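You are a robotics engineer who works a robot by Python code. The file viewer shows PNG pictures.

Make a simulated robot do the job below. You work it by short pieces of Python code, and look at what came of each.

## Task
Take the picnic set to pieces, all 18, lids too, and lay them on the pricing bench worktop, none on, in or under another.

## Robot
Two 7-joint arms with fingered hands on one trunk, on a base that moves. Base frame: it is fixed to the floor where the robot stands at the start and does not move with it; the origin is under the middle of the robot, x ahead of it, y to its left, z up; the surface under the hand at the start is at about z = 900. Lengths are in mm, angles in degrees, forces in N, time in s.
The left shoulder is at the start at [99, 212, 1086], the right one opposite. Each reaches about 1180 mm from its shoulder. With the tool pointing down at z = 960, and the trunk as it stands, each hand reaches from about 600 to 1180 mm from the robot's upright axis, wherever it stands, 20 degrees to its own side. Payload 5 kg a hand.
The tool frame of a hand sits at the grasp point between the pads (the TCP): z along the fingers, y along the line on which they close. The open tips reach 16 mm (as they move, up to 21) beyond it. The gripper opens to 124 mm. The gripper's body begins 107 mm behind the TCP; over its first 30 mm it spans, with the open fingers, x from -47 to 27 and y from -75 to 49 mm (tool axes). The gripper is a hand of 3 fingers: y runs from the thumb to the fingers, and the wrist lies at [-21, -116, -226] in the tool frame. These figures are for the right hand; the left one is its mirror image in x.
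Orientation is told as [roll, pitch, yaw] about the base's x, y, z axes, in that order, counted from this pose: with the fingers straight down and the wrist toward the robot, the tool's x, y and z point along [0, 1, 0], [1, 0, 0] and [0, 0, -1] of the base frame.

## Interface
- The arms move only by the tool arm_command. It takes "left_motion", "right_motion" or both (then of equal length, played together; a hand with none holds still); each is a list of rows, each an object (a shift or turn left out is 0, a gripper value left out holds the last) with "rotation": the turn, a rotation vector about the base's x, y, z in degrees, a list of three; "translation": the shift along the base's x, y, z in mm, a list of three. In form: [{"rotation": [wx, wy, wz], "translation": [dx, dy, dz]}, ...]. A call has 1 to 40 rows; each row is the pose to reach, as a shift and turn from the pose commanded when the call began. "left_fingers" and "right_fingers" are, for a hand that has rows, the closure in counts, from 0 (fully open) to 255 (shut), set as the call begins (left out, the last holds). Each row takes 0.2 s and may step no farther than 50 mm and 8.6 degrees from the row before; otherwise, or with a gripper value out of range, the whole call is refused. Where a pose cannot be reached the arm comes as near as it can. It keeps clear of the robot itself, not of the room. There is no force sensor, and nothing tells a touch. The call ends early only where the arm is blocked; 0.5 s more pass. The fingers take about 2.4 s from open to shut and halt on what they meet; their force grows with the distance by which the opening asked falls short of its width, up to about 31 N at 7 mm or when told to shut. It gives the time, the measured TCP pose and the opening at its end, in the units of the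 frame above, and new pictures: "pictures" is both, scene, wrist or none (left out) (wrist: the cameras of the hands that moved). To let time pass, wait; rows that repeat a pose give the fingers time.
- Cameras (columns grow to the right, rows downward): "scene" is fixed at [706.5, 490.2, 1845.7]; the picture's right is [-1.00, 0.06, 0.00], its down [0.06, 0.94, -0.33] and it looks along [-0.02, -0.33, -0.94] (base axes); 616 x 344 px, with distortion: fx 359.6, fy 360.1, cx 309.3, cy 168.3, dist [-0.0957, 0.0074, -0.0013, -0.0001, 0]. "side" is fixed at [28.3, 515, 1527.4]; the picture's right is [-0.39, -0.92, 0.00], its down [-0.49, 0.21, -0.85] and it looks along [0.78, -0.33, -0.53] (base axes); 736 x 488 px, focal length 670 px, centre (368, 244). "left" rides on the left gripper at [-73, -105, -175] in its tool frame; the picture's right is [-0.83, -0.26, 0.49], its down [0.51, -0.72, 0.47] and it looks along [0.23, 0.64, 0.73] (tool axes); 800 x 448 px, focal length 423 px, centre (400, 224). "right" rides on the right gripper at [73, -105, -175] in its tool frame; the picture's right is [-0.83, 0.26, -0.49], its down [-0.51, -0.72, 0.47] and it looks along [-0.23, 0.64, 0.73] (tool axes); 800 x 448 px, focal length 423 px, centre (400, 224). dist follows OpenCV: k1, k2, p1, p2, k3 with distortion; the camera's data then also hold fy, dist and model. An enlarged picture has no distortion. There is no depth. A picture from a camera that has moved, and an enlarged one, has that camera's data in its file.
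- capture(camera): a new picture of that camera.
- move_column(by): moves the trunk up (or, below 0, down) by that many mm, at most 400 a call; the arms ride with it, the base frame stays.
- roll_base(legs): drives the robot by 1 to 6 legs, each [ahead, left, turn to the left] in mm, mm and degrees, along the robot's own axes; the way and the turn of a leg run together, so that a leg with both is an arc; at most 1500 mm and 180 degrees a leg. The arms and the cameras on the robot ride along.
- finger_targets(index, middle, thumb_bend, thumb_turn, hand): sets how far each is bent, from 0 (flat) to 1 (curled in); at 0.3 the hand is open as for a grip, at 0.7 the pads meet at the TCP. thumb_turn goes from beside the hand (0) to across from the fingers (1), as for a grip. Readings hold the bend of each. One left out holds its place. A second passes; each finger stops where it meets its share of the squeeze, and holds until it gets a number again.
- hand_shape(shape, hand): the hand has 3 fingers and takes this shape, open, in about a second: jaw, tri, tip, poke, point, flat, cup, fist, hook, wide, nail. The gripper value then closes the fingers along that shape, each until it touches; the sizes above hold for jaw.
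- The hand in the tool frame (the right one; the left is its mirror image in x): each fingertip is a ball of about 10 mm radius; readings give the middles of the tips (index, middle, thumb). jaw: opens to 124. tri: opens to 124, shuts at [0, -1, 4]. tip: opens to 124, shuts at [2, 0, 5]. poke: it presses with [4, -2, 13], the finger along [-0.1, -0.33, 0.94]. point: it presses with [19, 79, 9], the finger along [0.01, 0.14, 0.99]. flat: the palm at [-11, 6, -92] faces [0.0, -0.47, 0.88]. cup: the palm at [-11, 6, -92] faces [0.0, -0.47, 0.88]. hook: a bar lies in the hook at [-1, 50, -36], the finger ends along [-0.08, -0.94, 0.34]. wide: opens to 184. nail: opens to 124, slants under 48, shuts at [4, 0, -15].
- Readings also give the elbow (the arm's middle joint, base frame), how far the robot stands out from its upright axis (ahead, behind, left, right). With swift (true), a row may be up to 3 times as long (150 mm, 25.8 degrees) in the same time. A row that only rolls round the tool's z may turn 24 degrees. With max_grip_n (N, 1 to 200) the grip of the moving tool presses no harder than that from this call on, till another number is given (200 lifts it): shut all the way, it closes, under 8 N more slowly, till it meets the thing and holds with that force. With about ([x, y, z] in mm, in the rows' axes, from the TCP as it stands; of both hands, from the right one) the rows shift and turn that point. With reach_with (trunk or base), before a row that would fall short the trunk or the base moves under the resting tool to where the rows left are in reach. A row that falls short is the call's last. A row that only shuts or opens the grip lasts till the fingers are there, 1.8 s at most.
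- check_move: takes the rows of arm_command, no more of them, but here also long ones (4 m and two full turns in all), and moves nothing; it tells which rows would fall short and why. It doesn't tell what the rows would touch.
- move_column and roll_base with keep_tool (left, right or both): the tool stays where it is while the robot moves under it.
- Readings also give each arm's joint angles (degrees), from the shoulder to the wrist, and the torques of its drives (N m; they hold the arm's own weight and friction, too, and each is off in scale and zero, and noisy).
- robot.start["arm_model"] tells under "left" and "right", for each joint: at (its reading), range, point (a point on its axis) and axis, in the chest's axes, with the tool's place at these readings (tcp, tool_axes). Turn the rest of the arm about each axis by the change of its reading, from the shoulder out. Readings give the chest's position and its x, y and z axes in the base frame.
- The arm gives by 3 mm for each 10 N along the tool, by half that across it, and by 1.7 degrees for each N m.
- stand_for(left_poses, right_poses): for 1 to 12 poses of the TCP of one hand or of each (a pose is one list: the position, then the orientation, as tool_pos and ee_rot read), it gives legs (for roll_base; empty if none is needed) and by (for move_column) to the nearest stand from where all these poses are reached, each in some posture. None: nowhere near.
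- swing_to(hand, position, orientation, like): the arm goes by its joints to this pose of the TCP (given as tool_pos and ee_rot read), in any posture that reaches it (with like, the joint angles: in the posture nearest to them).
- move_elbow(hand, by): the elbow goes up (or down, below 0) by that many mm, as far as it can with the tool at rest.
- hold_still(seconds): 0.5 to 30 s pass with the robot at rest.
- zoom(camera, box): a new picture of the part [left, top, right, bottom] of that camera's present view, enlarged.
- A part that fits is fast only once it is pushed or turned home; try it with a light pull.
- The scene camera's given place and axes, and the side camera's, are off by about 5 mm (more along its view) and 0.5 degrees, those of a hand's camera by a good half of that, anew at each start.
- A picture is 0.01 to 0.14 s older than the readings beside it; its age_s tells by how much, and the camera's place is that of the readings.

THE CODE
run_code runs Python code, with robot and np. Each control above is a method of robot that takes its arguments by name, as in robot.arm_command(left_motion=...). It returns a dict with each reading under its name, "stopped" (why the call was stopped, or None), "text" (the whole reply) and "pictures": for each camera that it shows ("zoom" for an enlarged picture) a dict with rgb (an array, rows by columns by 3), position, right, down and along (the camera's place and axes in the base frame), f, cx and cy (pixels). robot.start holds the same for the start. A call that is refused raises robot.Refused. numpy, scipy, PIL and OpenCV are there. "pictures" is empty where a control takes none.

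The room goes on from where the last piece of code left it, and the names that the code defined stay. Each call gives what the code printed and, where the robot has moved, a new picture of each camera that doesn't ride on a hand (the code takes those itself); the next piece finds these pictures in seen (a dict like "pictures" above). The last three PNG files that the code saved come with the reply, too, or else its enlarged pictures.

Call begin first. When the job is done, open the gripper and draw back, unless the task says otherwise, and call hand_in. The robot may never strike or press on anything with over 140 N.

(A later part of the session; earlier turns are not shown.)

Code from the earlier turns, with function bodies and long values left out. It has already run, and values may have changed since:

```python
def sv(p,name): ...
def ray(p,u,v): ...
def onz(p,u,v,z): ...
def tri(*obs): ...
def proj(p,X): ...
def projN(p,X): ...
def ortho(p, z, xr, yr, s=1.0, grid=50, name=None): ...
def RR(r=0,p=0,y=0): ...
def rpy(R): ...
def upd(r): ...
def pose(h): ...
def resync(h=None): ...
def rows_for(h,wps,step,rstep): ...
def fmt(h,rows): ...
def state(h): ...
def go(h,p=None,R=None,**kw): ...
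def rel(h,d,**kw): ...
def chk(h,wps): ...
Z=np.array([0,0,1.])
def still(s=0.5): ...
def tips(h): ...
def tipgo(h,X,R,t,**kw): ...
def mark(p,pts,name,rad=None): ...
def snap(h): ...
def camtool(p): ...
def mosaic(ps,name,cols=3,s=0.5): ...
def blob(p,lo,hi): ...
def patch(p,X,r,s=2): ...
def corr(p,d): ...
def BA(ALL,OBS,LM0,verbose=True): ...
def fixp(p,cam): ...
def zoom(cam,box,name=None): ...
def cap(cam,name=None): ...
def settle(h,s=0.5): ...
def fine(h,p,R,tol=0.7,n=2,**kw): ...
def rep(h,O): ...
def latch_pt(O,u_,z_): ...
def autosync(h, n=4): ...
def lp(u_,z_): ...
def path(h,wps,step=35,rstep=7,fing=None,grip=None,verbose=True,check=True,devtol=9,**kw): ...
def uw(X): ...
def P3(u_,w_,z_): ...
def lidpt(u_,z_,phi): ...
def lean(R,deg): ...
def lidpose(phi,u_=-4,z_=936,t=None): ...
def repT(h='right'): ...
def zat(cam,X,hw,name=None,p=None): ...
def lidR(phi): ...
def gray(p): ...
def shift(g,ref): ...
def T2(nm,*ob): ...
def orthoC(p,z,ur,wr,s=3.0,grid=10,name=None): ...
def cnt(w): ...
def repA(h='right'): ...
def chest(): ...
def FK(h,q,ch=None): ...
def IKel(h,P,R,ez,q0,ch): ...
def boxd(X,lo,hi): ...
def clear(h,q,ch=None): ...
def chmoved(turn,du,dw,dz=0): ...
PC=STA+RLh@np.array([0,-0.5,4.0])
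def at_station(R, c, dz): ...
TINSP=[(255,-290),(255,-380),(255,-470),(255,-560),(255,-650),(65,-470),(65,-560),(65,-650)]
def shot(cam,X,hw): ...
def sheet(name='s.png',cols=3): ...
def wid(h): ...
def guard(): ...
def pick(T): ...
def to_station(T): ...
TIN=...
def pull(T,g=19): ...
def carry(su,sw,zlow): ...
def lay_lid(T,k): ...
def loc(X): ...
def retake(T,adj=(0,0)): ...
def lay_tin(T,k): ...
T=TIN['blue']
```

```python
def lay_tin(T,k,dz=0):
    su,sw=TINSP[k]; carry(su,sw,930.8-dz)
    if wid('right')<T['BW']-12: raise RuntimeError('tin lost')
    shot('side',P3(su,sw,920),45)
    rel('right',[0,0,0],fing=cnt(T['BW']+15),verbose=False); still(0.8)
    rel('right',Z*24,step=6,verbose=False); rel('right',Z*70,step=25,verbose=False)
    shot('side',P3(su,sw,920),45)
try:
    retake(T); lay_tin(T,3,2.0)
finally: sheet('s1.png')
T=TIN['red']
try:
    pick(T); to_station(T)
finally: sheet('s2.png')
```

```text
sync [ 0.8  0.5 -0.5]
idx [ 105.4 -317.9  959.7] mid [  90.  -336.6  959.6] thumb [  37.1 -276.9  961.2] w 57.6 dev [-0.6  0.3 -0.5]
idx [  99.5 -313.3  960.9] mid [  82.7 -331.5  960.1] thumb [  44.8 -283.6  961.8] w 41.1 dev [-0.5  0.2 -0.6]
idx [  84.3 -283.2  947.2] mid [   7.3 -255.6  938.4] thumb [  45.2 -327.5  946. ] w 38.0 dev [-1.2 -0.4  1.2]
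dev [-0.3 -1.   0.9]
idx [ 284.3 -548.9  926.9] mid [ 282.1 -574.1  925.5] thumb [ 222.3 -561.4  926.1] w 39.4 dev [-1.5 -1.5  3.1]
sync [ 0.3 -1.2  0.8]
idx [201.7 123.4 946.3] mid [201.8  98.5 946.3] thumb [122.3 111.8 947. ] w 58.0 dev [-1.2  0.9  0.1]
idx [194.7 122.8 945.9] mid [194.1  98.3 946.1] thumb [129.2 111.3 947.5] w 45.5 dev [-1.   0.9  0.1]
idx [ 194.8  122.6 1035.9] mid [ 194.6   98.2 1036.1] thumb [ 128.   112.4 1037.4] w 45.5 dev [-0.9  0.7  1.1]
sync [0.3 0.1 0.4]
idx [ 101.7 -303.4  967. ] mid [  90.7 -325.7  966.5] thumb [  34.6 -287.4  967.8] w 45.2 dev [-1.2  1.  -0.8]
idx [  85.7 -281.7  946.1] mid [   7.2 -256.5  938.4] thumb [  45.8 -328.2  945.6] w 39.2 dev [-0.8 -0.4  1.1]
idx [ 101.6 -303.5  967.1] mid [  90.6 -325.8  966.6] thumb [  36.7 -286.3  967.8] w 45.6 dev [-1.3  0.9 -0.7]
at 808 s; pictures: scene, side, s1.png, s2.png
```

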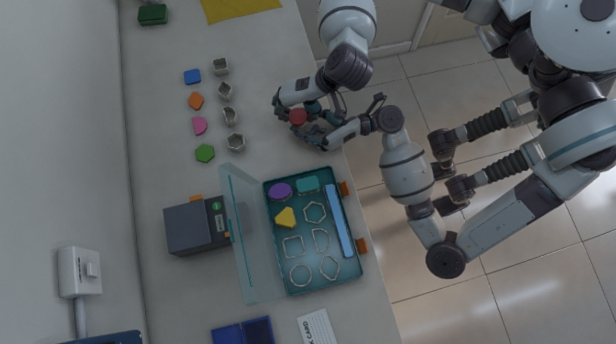

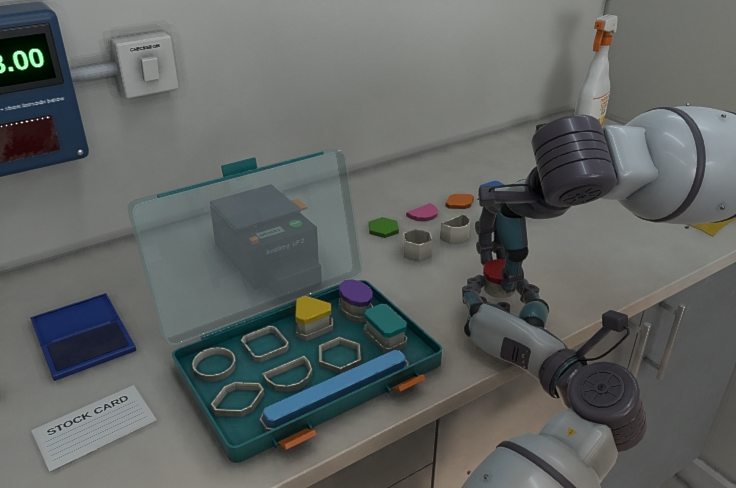

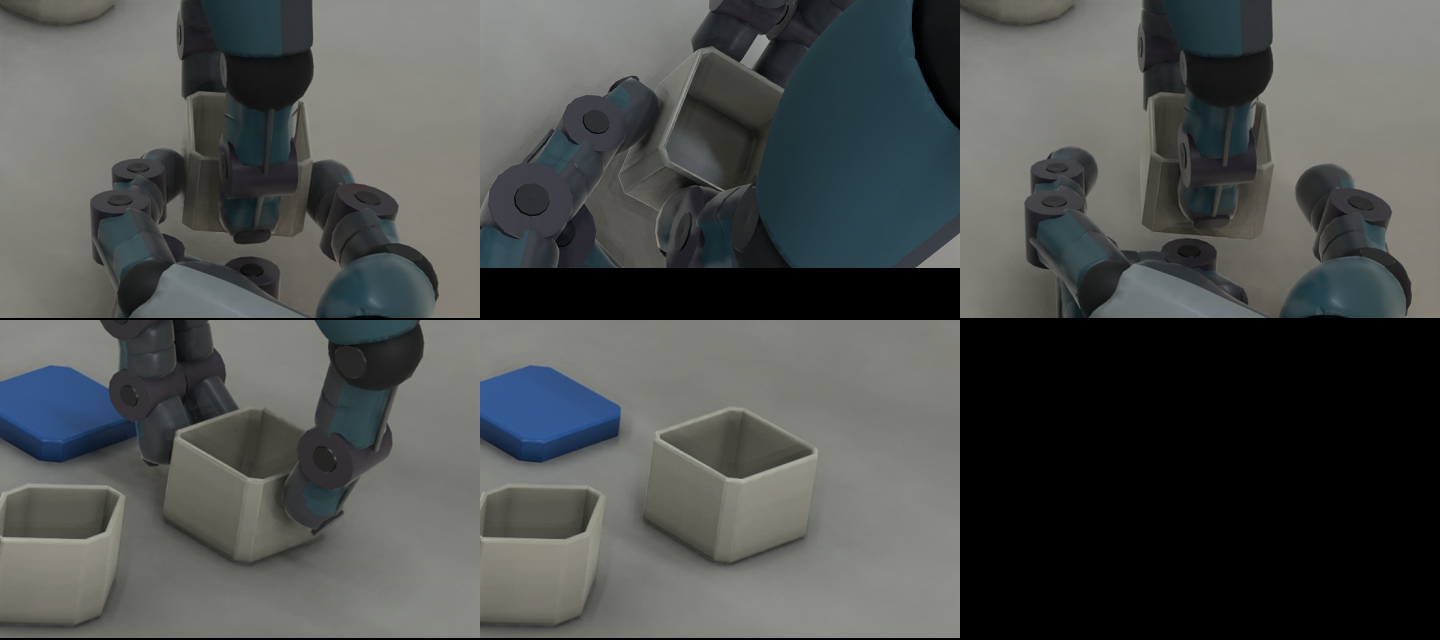

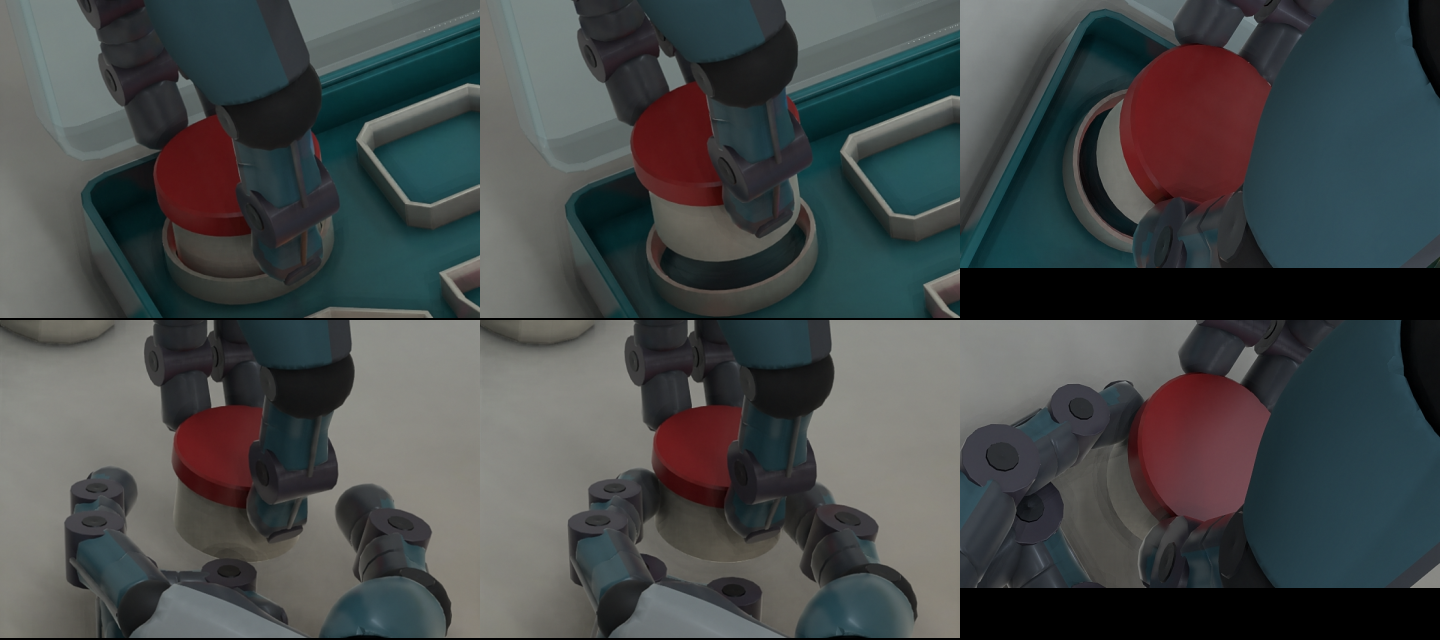

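```python
try:
    pull(T); lay_lid(T,4); shot('scene',PC+Z*15,30); shot('left',PC+Z*15,150)
finally: sheet()
```

```text
pull [(-1.7, 1.9), (-3.0, 3.6), (0.6, -0.6), (-1.0, -0.4), (1.1, -0.4)] (37.3, 43.8) (36.8, 42.3)
dev [ 0.2  0.5 -0.1]
idx [ 379.4 -636.3  912.1] mid [ 378.5 -661.9  911.9] thumb [ 314.5 -647.4  912.9] w 41.5 dev [-1.5  0.9  0.2]
at 830 s; pictures: scene, side, s.png
```

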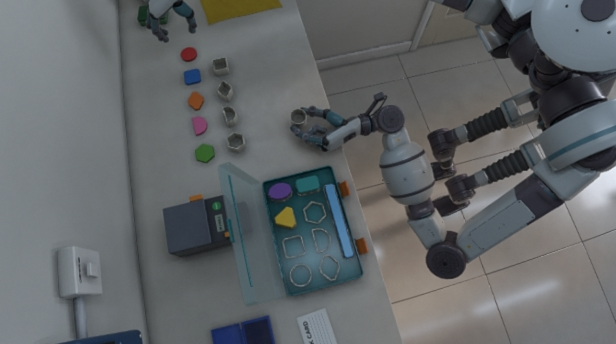

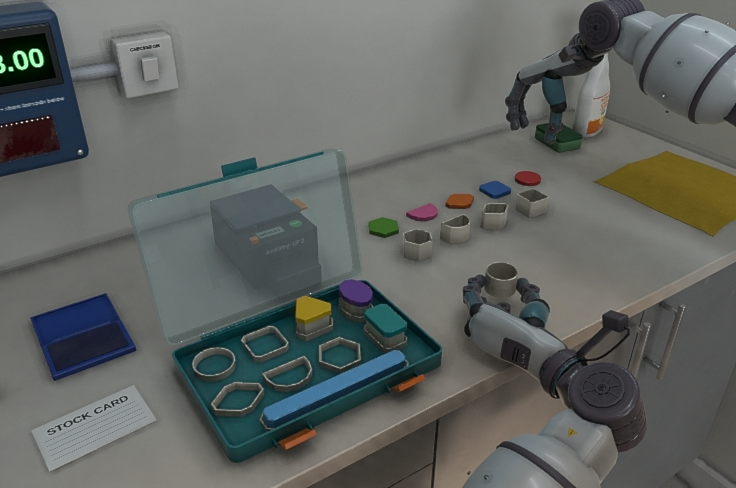

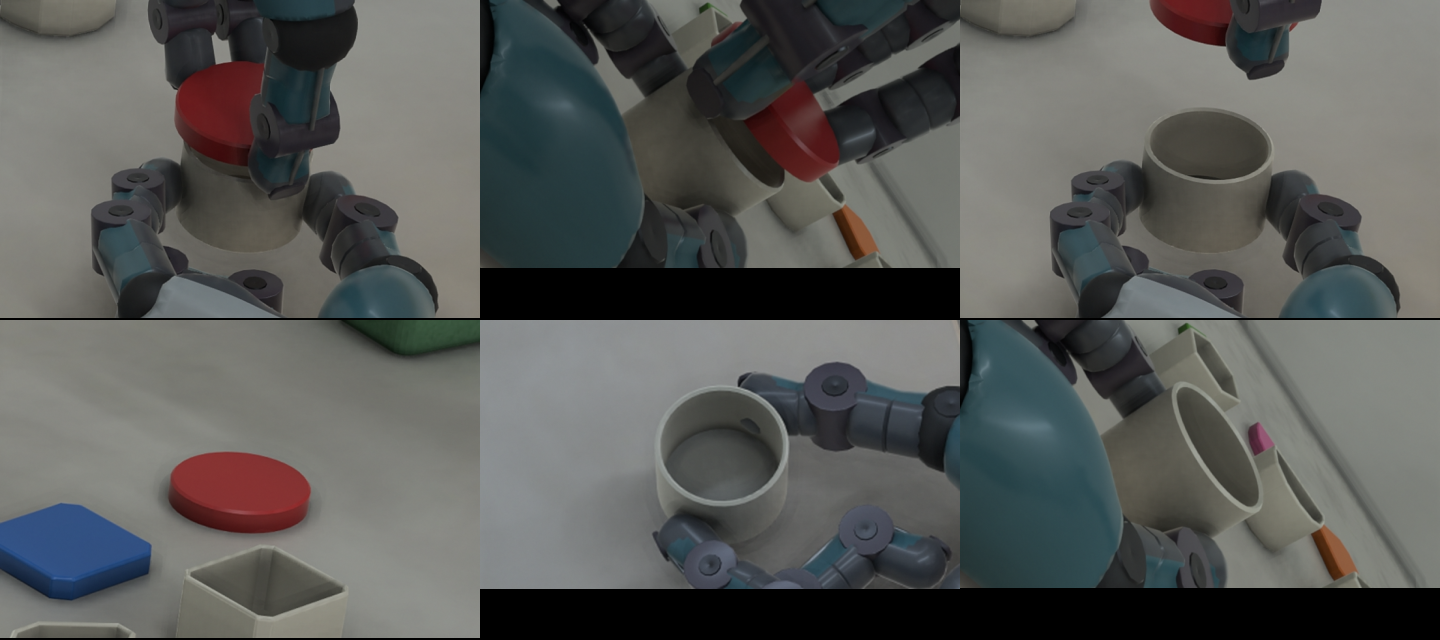

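```python
try:
    retake(T); lay_tin(T,4)
finally: sheet('s1.png')
CB=zoom('scene',[250,160,385,300]); orthoC(CB,949.5,(0,220),(-170,170),3.5,20,'o1.png');
```

```text
sync [-1.2  0.2  0. ]
idx [ 107.  -308.3  959.8] mid [  98.2 -330.9  960.5] thumb [  31.4 -286.   961.6] w 58.3 dev [ 0.7 -0.7 -1.1]
idx [  98.2 -303.4  959.5] mid [  88.1 -327.6  959.1] thumb [  38.6 -289.4  961.1] w 38.9 dev [ 0.7 -0.7 -1.1]
idx [  85.3 -282.   946.9] mid [   7.9 -255.3  937.4] thumb [  46.8 -326.6  944.1] w 37.6 dev [-0.7  0.7 -0.3]
dev [0.6 0.  0.1]
idx [ 282.3 -637.7  925.3] mid [ 285.4 -662.7  925.9] thumb [ 223.5 -650.   926.8] w 38.5 dev [ 0.6 -0.6  0. ]
at 858 s; pictures: scene, side, s1.png, o1.png
```

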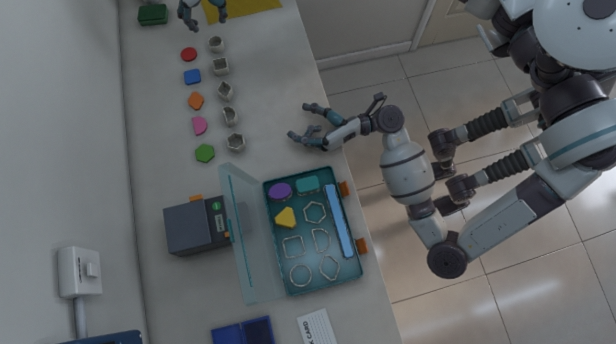

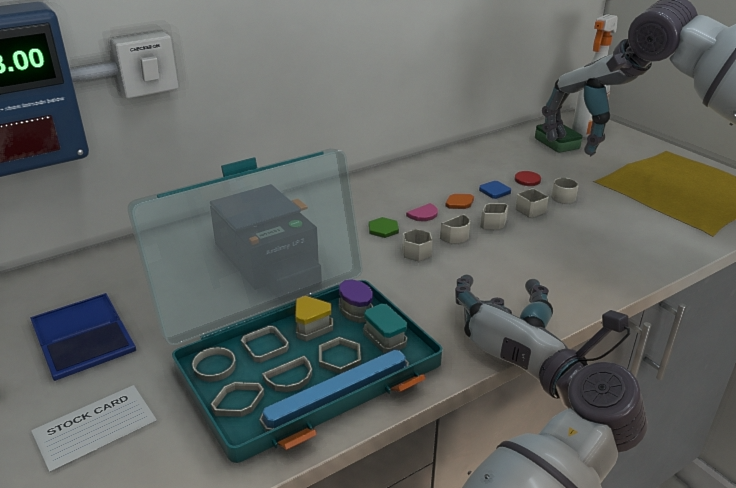

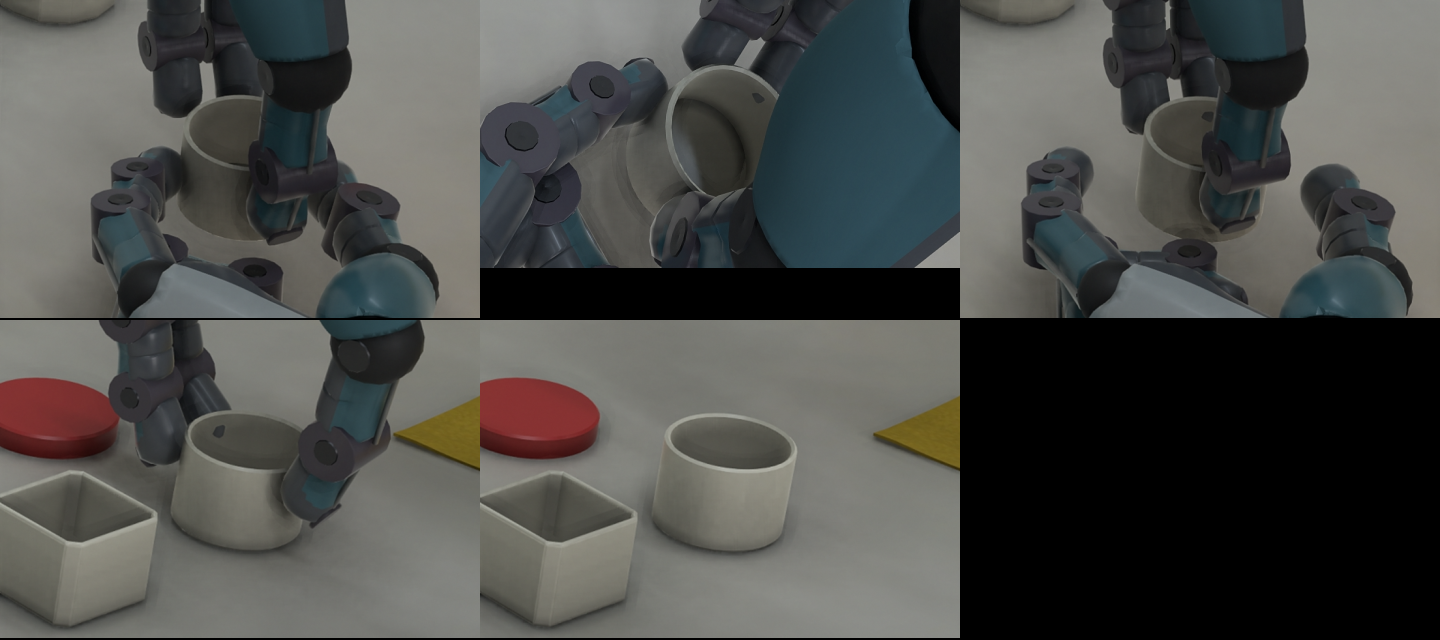

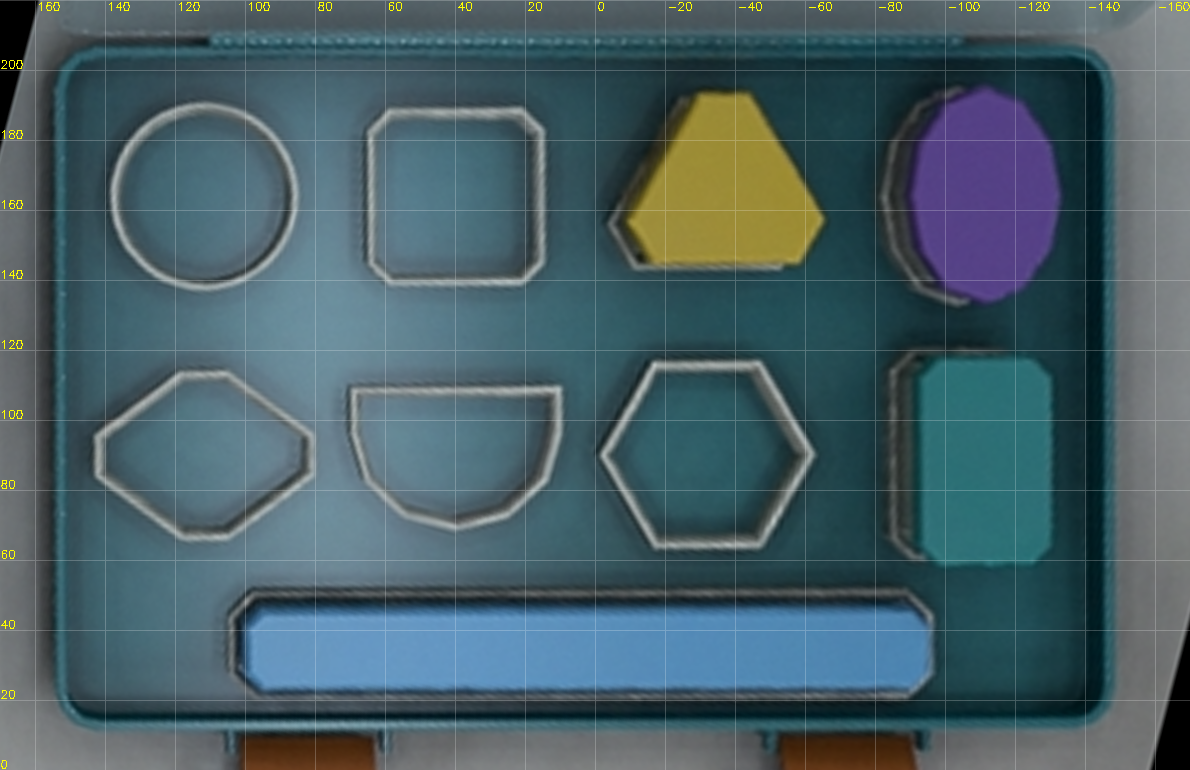

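```python
T=TIN['yellow']; T['c']=(164.7-2.05,-37.1-3.55)
try:
    pick(T); to_station(T)
finally: sheet('s2.png')
```

```text
sync [0.4 0.7 0.4]
idx [171.5  -2.4 945.5] mid [192.8 -14.3 946.1] thumb [143.9 -74.6 946.3] w 56.6 dev [ 0.8 -1.  -0.5]
idx [167.9  -8.5 945.7] mid [190.3 -20.9 944.6] thumb [147.5 -69.7 947.5] w 43.8 dev [ 0.7 -1.  -0.3]
idx [ 166.9   -8.4 1035.5] mid [ 189.3  -20.8 1034.4] thumb [ 146.5  -69.6 1037.3] w 43.6 dev [-0.3 -1.1  0.5]
sync [ 0.2 -0.5  0.2]
idx [  94.1 -298.1  965.7] mid [  90.  -323.6  966.7] thumb [  28.7 -298.6  966.7] w 42.3 dev [-0.1  0.3 -1. ]
idx [  86.1 -281.1  947. ] mid [   8.2 -257.   936.4] thumb [  47.  -324.8  944.3] w 37.7 dev [-0.6  0.8 -0.2]
idx [  94.1 -298.1  965.9] mid [  90.1 -322.3  965.8] thumb [  28.4 -299.4  965.9] w 42.2 dev [-0.1  0.4 -0.8]
at 888 s; pictures: scene, side, s2.png
```

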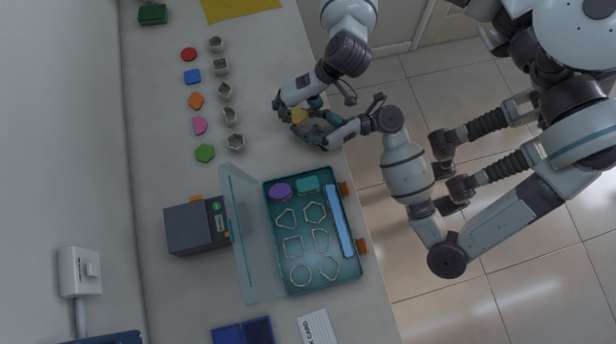

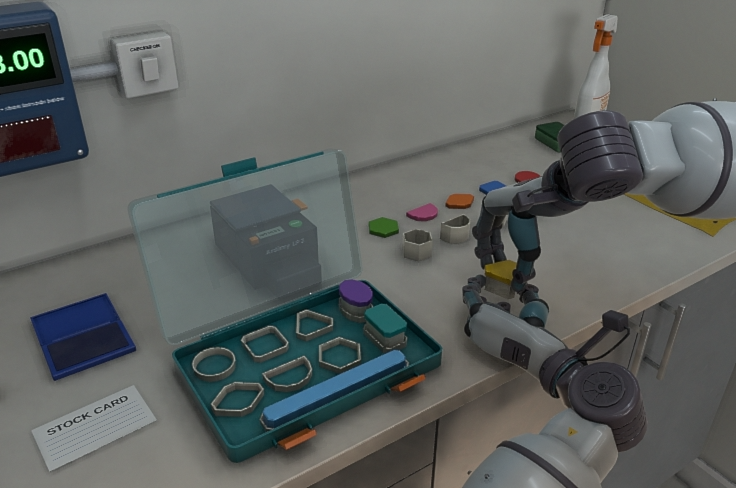

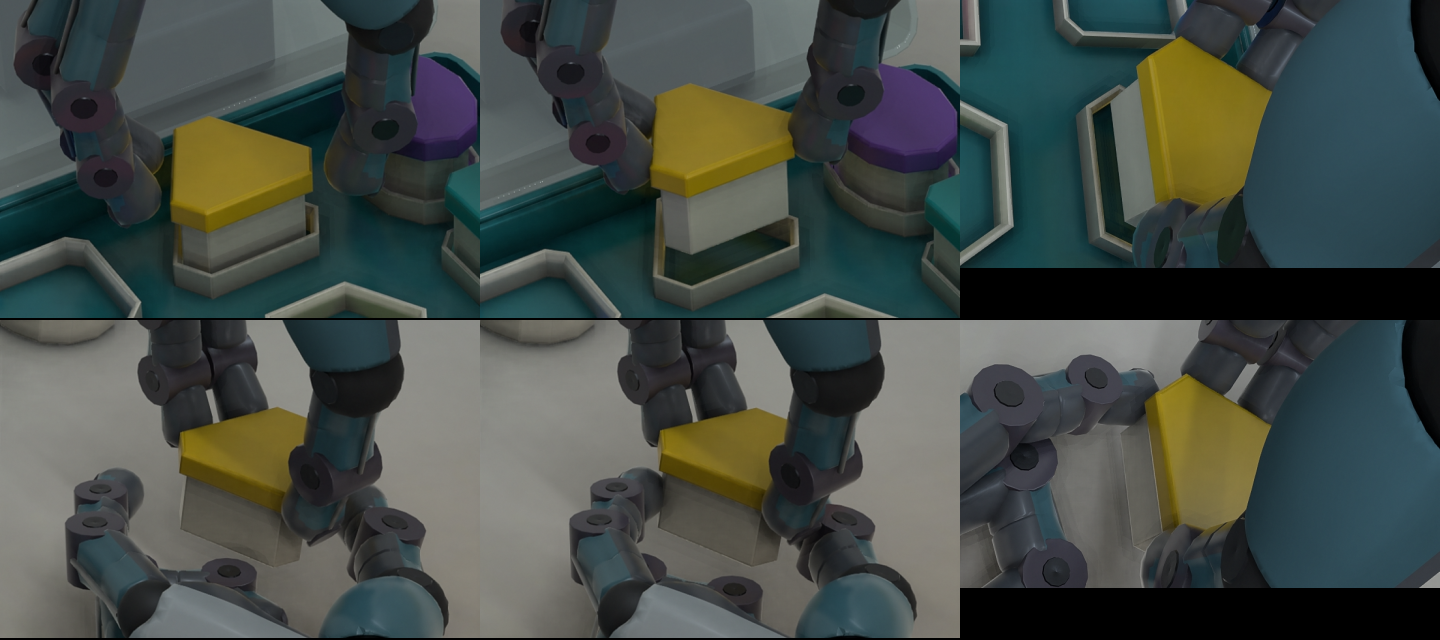

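```python
try:
    pull(T); lay_lid(T,5); shot('scene',PC+Z*15,30); shot('left',PC+Z*15,150)
finally: sheet()
```

```text
pull [(-3.7, 0.2), (-1.8, 1.0), (-0.3, -0.4), (-2.0, -0.1), (-2.1, -0.1)] (35.4, 41.9) (35.2, 41.0)
dev [-0.9  0.4 -1.3]
idx [ 190.2 -458.4  912.6] mid [ 191.1 -482.6  911.8] thumb [ 127.4 -470.4  912.5] w 40.9 dev [ 0.5 -0.4 -1.2]
at 908 s; pictures: scene, side, s.png
```

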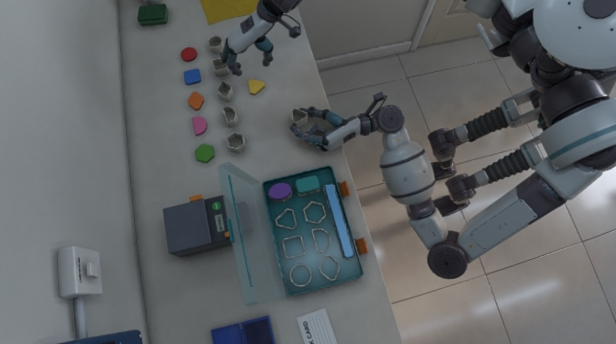

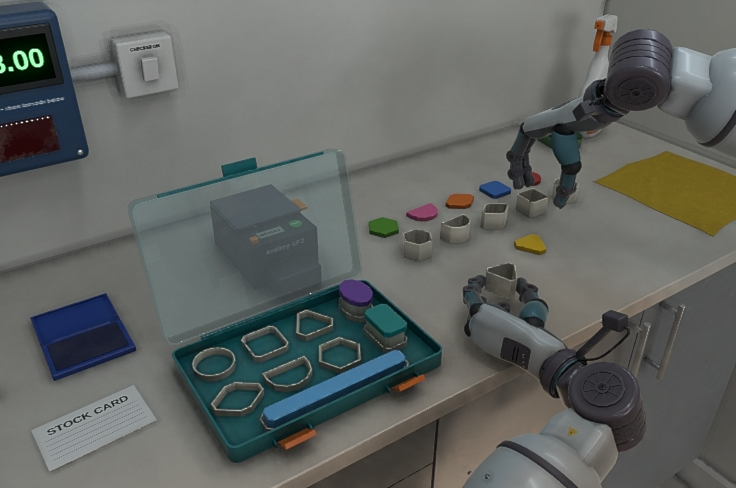

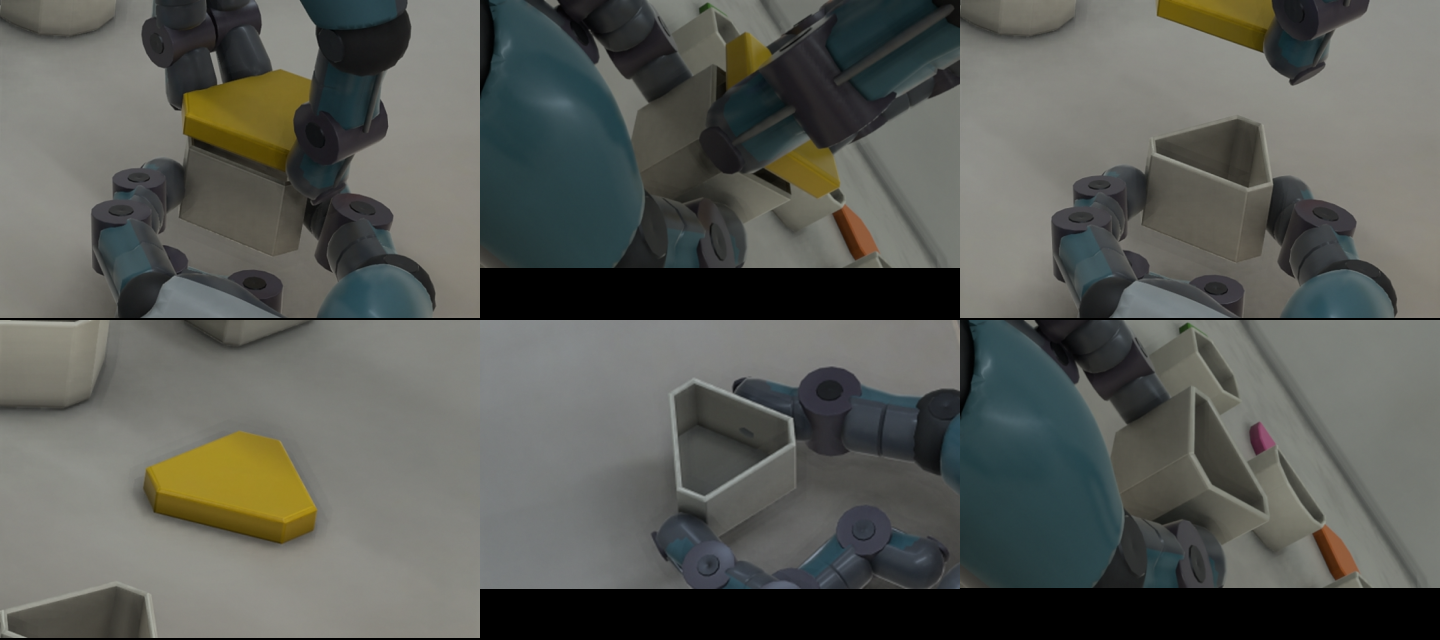

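```python
try:
    retake(T); lay_tin(T,5)
finally: sheet('s1.png')
T=TIN['teal']
try:
    pick(T); to_station(T)
finally: sheet('s2.png')
```

```text
sync [-0.8  0.1 -0.8]
idx [ 102.4 -300.4  961.3] mid [  98.3 -324.   961. ] thumb [  25.3 -297.6  963.5] w 56.4 dev [1.9 0.3 0.5]
idx [  92.4 -297.1  960.9] mid [  88.4 -322.1  960.2] thumb [  32.  -298.4  962.5] w 40.1 dev [ 1.1  0.5 -0.5]
idx [  86.3 -283.2  945.6] mid [   8.1 -256.5  936.2] thumb [  48.3 -327.2  944.6] w 34.8 dev [ 0.2 -0.7 -0.1]
dev [-0.2  0.1  0. ]
idx [  92.6 -458.8  927.2] mid [  93.  -482.6  926.9] thumb [  34.  -469.8  929.2] w 39.9 dev [-0.1 -0.4  1. ]
sync [ 0.3  0.6 -0.1]
idx [ 77.1 -77.3 944.9] mid [101.  -77.6 945.5] thumb [  88.9 -142.6  947.4] w 46.1 dev [ 0.5  0.9 -0.7]
idx [ 75.5 -84.  945.5] mid [101.  -83.1 945.4] thumb [  89.  -138.6  947.1] w 34.5 dev [ 0.5  0.8 -0.8]
idx [  75.3  -86.8 1035.6] mid [ 100.8  -85.8 1035.5] thumb [  87.4 -140.5 1037.6] w 33.8 dev [ 0.9 -1.9  0.5]
sync [-0.1 -0.7 -0.8]
idx [  97.1 -311.4  968.4] mid [  82.7 -330.3  968.6] thumb [  49.  -285.1  968.8] w 33.2 dev [1.1 0.  1.7]
idx [  89.4 -278.6  945.8] mid [   7.9 -256.4  936. ] thumb [  43.4 -329.8  943.4] w 49.9 dev [-0.3 -0.4 -0.5]
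idx [  96.9 -311.5  968.6] mid [  82.4 -330.3  968.8] thumb [  48.9 -285.   969.2] w 33.2 dev [0.9 0.  2. ]
at 963 s; pictures: scene, side, s1.png, s2.png
```

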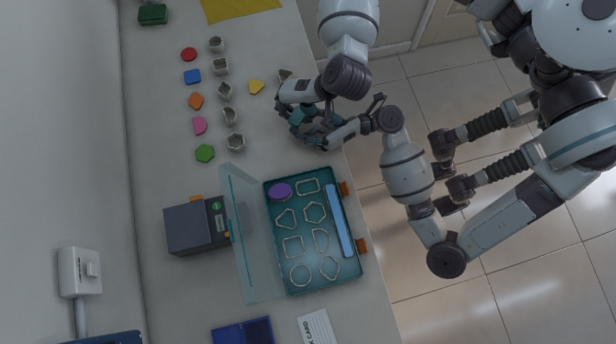

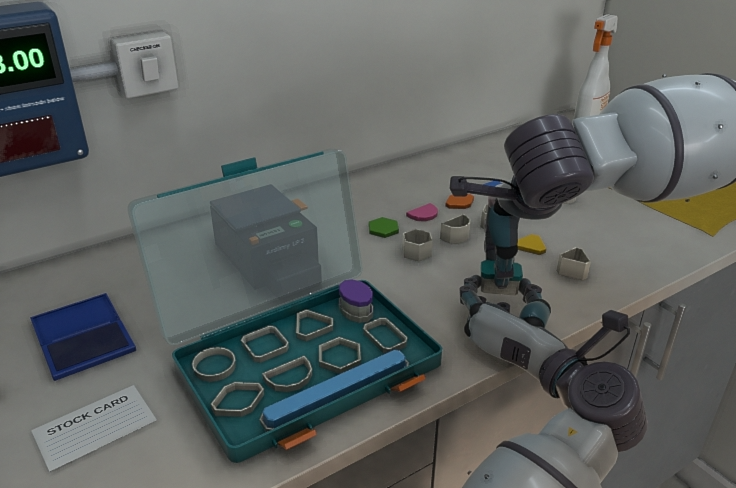

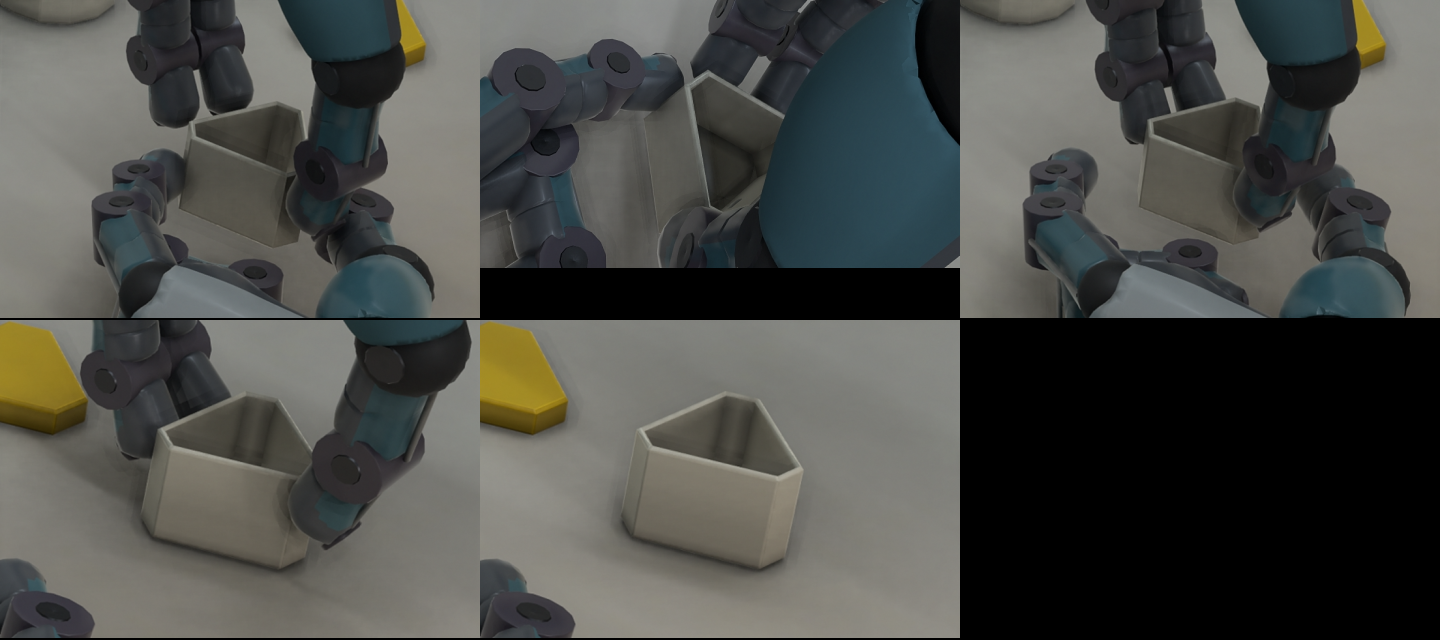

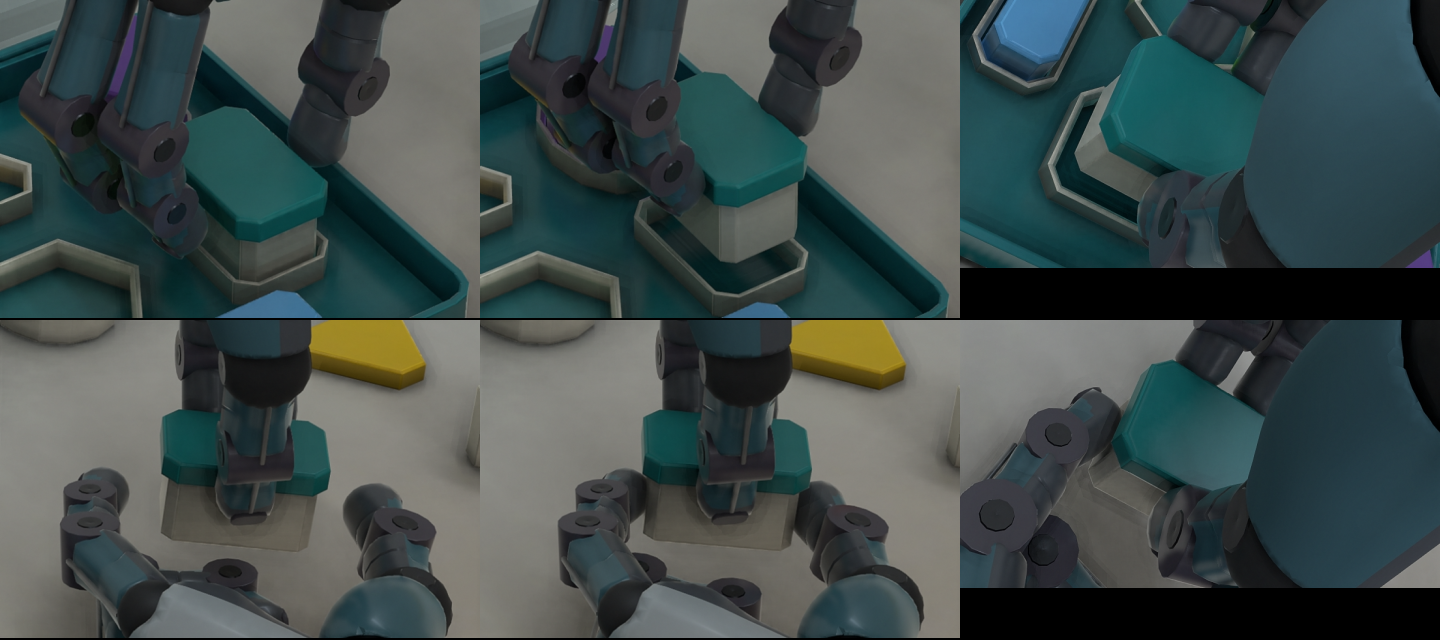

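```python
try:
    pull(T); lay_lid(T,6); shot('scene',PC+Z*15,30); shot('left',PC+Z*15,150)
finally: sheet()
```

```text
pull [(-0.8, 0.6), (2.1, -0.9), (-0.6, -0.6), (-0.7, -0.7), (1.1, -0.6)] (45.2, 32.4) (44.9, 31.8)
dev [1.5 0.  0.4]
idx [ 186.9 -547.7  913.1] mid [ 187.1 -572.5  912.8] thumb [ 132.7 -559.5  914.7] w 31.8 dev [ 0.6 -0.3  1.3]
at 985 s; pictures: scene, side, s.png
```

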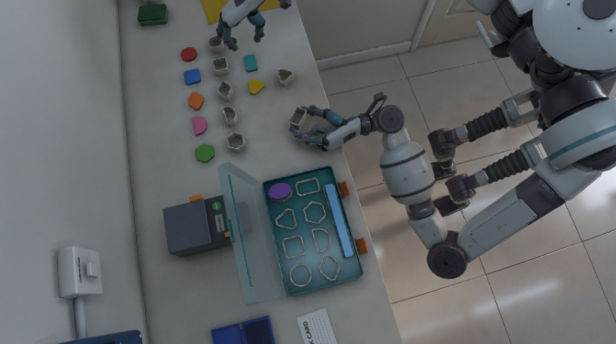

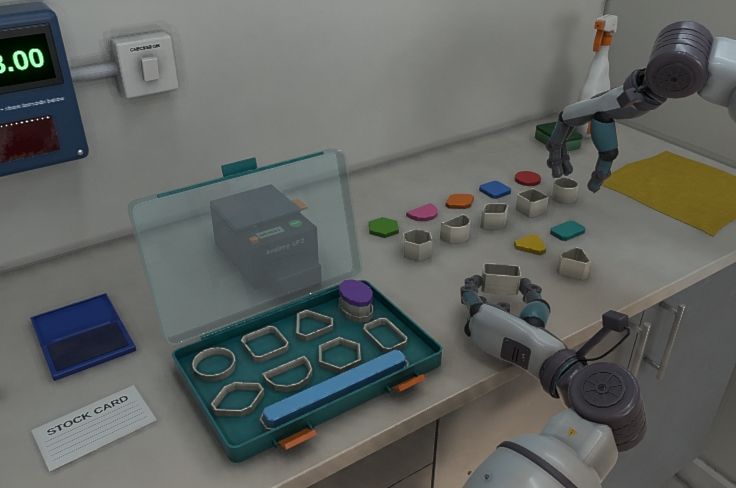

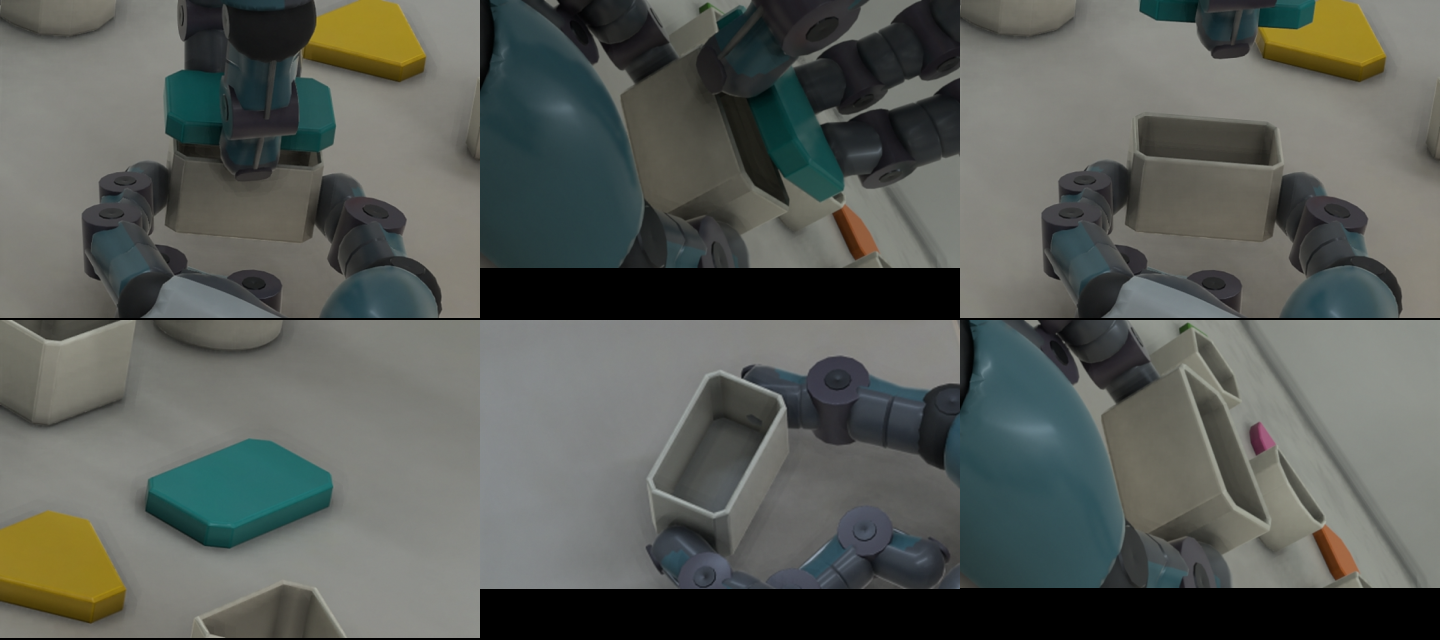

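```python
try:
    retake(T); lay_tin(T,6,1.0)
finally: sheet('s1.png')
T=TIN['purple']; T['c']=(164.3,-111.6)
try:
    pick(T); to_station(T)
finally: sheet('s2.png')
```

```text
sync [ 0.5 -0.1  1.1]
idx [ 101.1 -314.9  961.2] mid [  84.6 -334.   960.6] thumb [  42.2 -282.4  962.6] w 46.1 dev [-0.1 -0.7 -0.1]
idx [  92.9 -309.6  960.8] mid [  77.8 -327.1  961.2] thumb [  48.6 -287.8  962.7] w 26.9 dev [ 0.4 -0.9  0.1]
idx [  89.3 -277.   946.9] mid [   8.1 -254.7  937.5] thumb [  44.2 -330.2  945.7] w 46.4 dev [-0.5  1.3  1.1]
dev [-1.4  0.5 -0.9]
idx [  86.6 -545.8  925.4] mid [  86.3 -569.7  925.6] thumb [  38.4 -559.3  927.2] w 26.1 dev [-0.8  1.6 -0.5]
sync [-0.1  0.2  0.2]
idx [152.8 -77.9 945.6] mid [176.5 -77.9 947. ] thumb [ 163.6 -146.4  947.1] w 47.9 dev [ 0.2 -0.5  0. ]
idx [151.8 -86.4 945.9] mid [176.  -86.1 945.8] thumb [ 163.6 -142.3  947.1] w 34.2 dev [ 0.2 -0.5  0.1]
idx [ 149.5  -84.8 1035.2] mid [ 173.7  -84.4 1035.1] thumb [ 161.4 -140.7 1036.4] w 34.2 dev [-2.3  0.7  0.4]
sync [-0.6  0.  -0.4]
idx [  98.2 -312.3  967.2] mid [  82.3 -332.2  967.1] thumb [  47.8 -284.4  967.6] w 35.9 dev [ 1.9 -0.9  0.5]
idx [  88.6 -279.2  944.2] mid [   7.5 -256.7  936.7] thumb [  43.  -331.6  943.6] w 49.1 dev [-0.4 -0.4  0.1]
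idx [  96.4 -311.4  967.7] mid [  80.6 -331.3  967.7] thumb [  46.2 -285.   969.1] w 36.1 dev [ 0.  -0.4  1.1]
at 1043 s; pictures: scene, side, s1.png, s2.png
```

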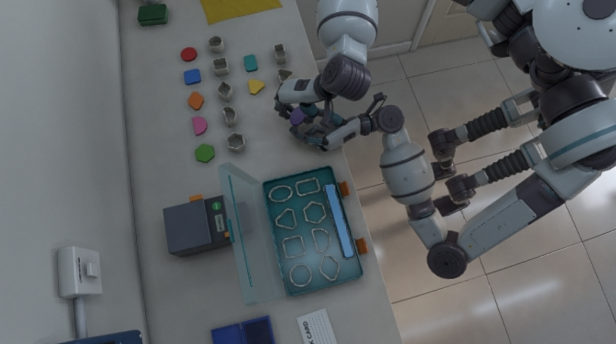

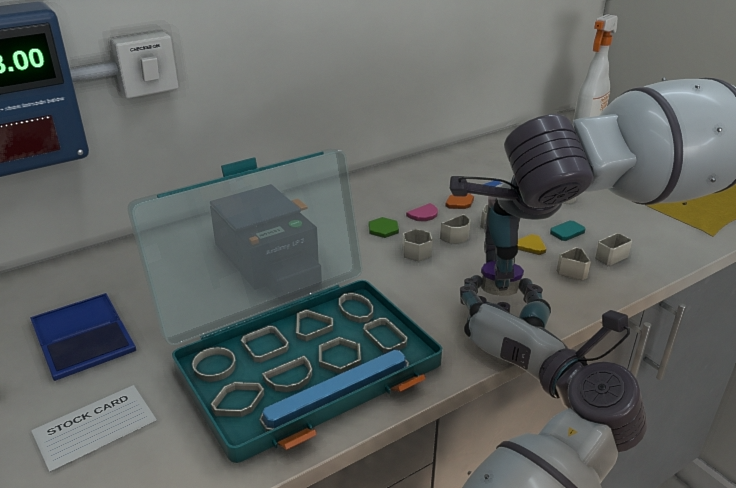

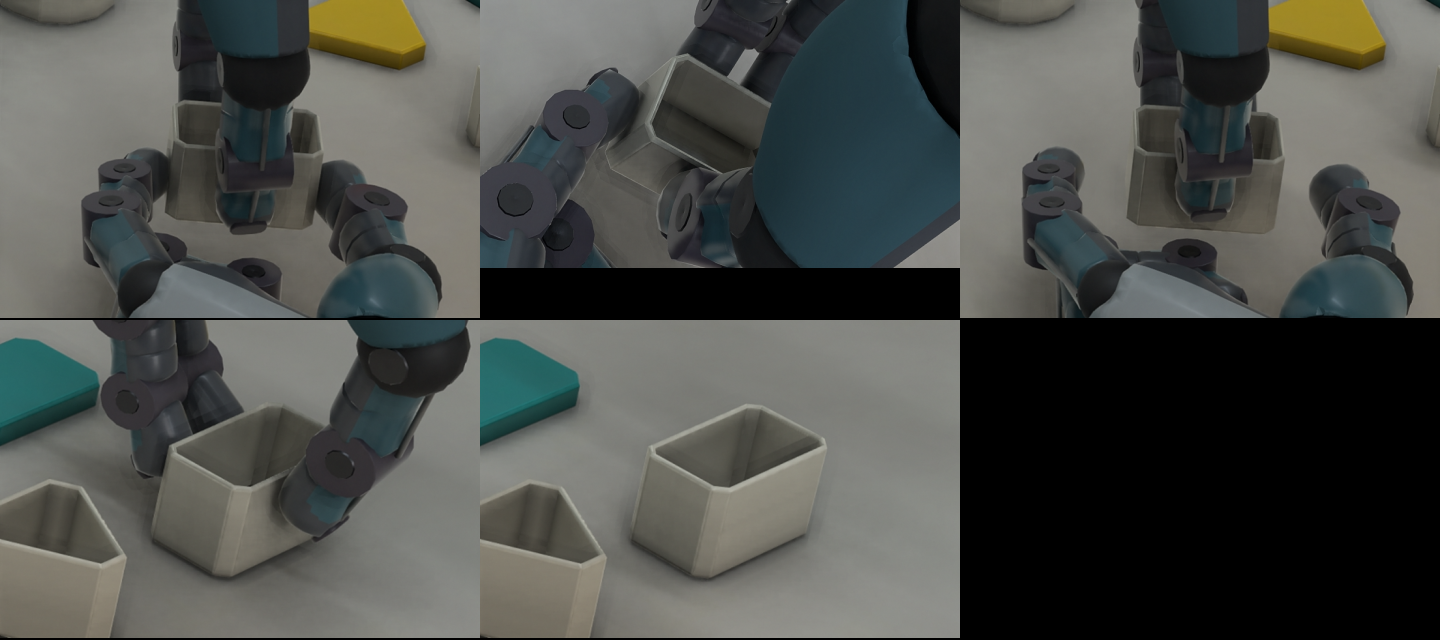

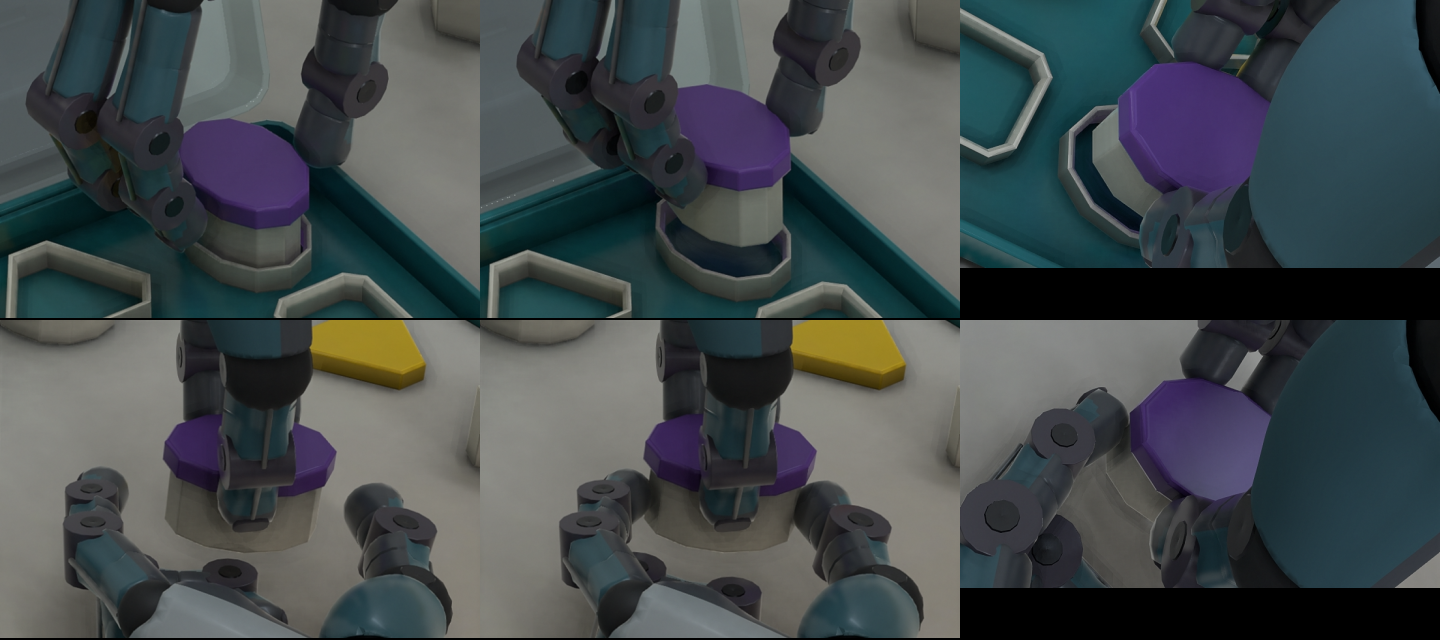

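```python
try:
    pull(T,17); lay_lid(T,7); shot('scene',PC+Z*15,30); shot('left',PC+Z*15,150)
finally: sheet()
repA('left')
```

```text
pull [(-0.5, 0.6), (-1.9, 2.3), (-0.1, -0.4), (-0.2, -0.2), (0.3, -0.2)] (48.2, 33.7) (47.8, 33.3)
dev [ 0.2 -0.2  0.2]
idx [ 185.8 -636.5  911.2] mid [ 186.5 -661.9  911.2] thumb [ 129.2 -648.2  912.1] w 33.4 dev [ 0.   0.5 -0.1]
idx [  88.8 -277.8  946.1] mid [   7.2 -255.3  936.2] thumb [  42.8 -330.9  945.7] w 47.3 dev [-0.9  1.  -0.4]
at 1065 s; pictures: scene, side, s.png
```

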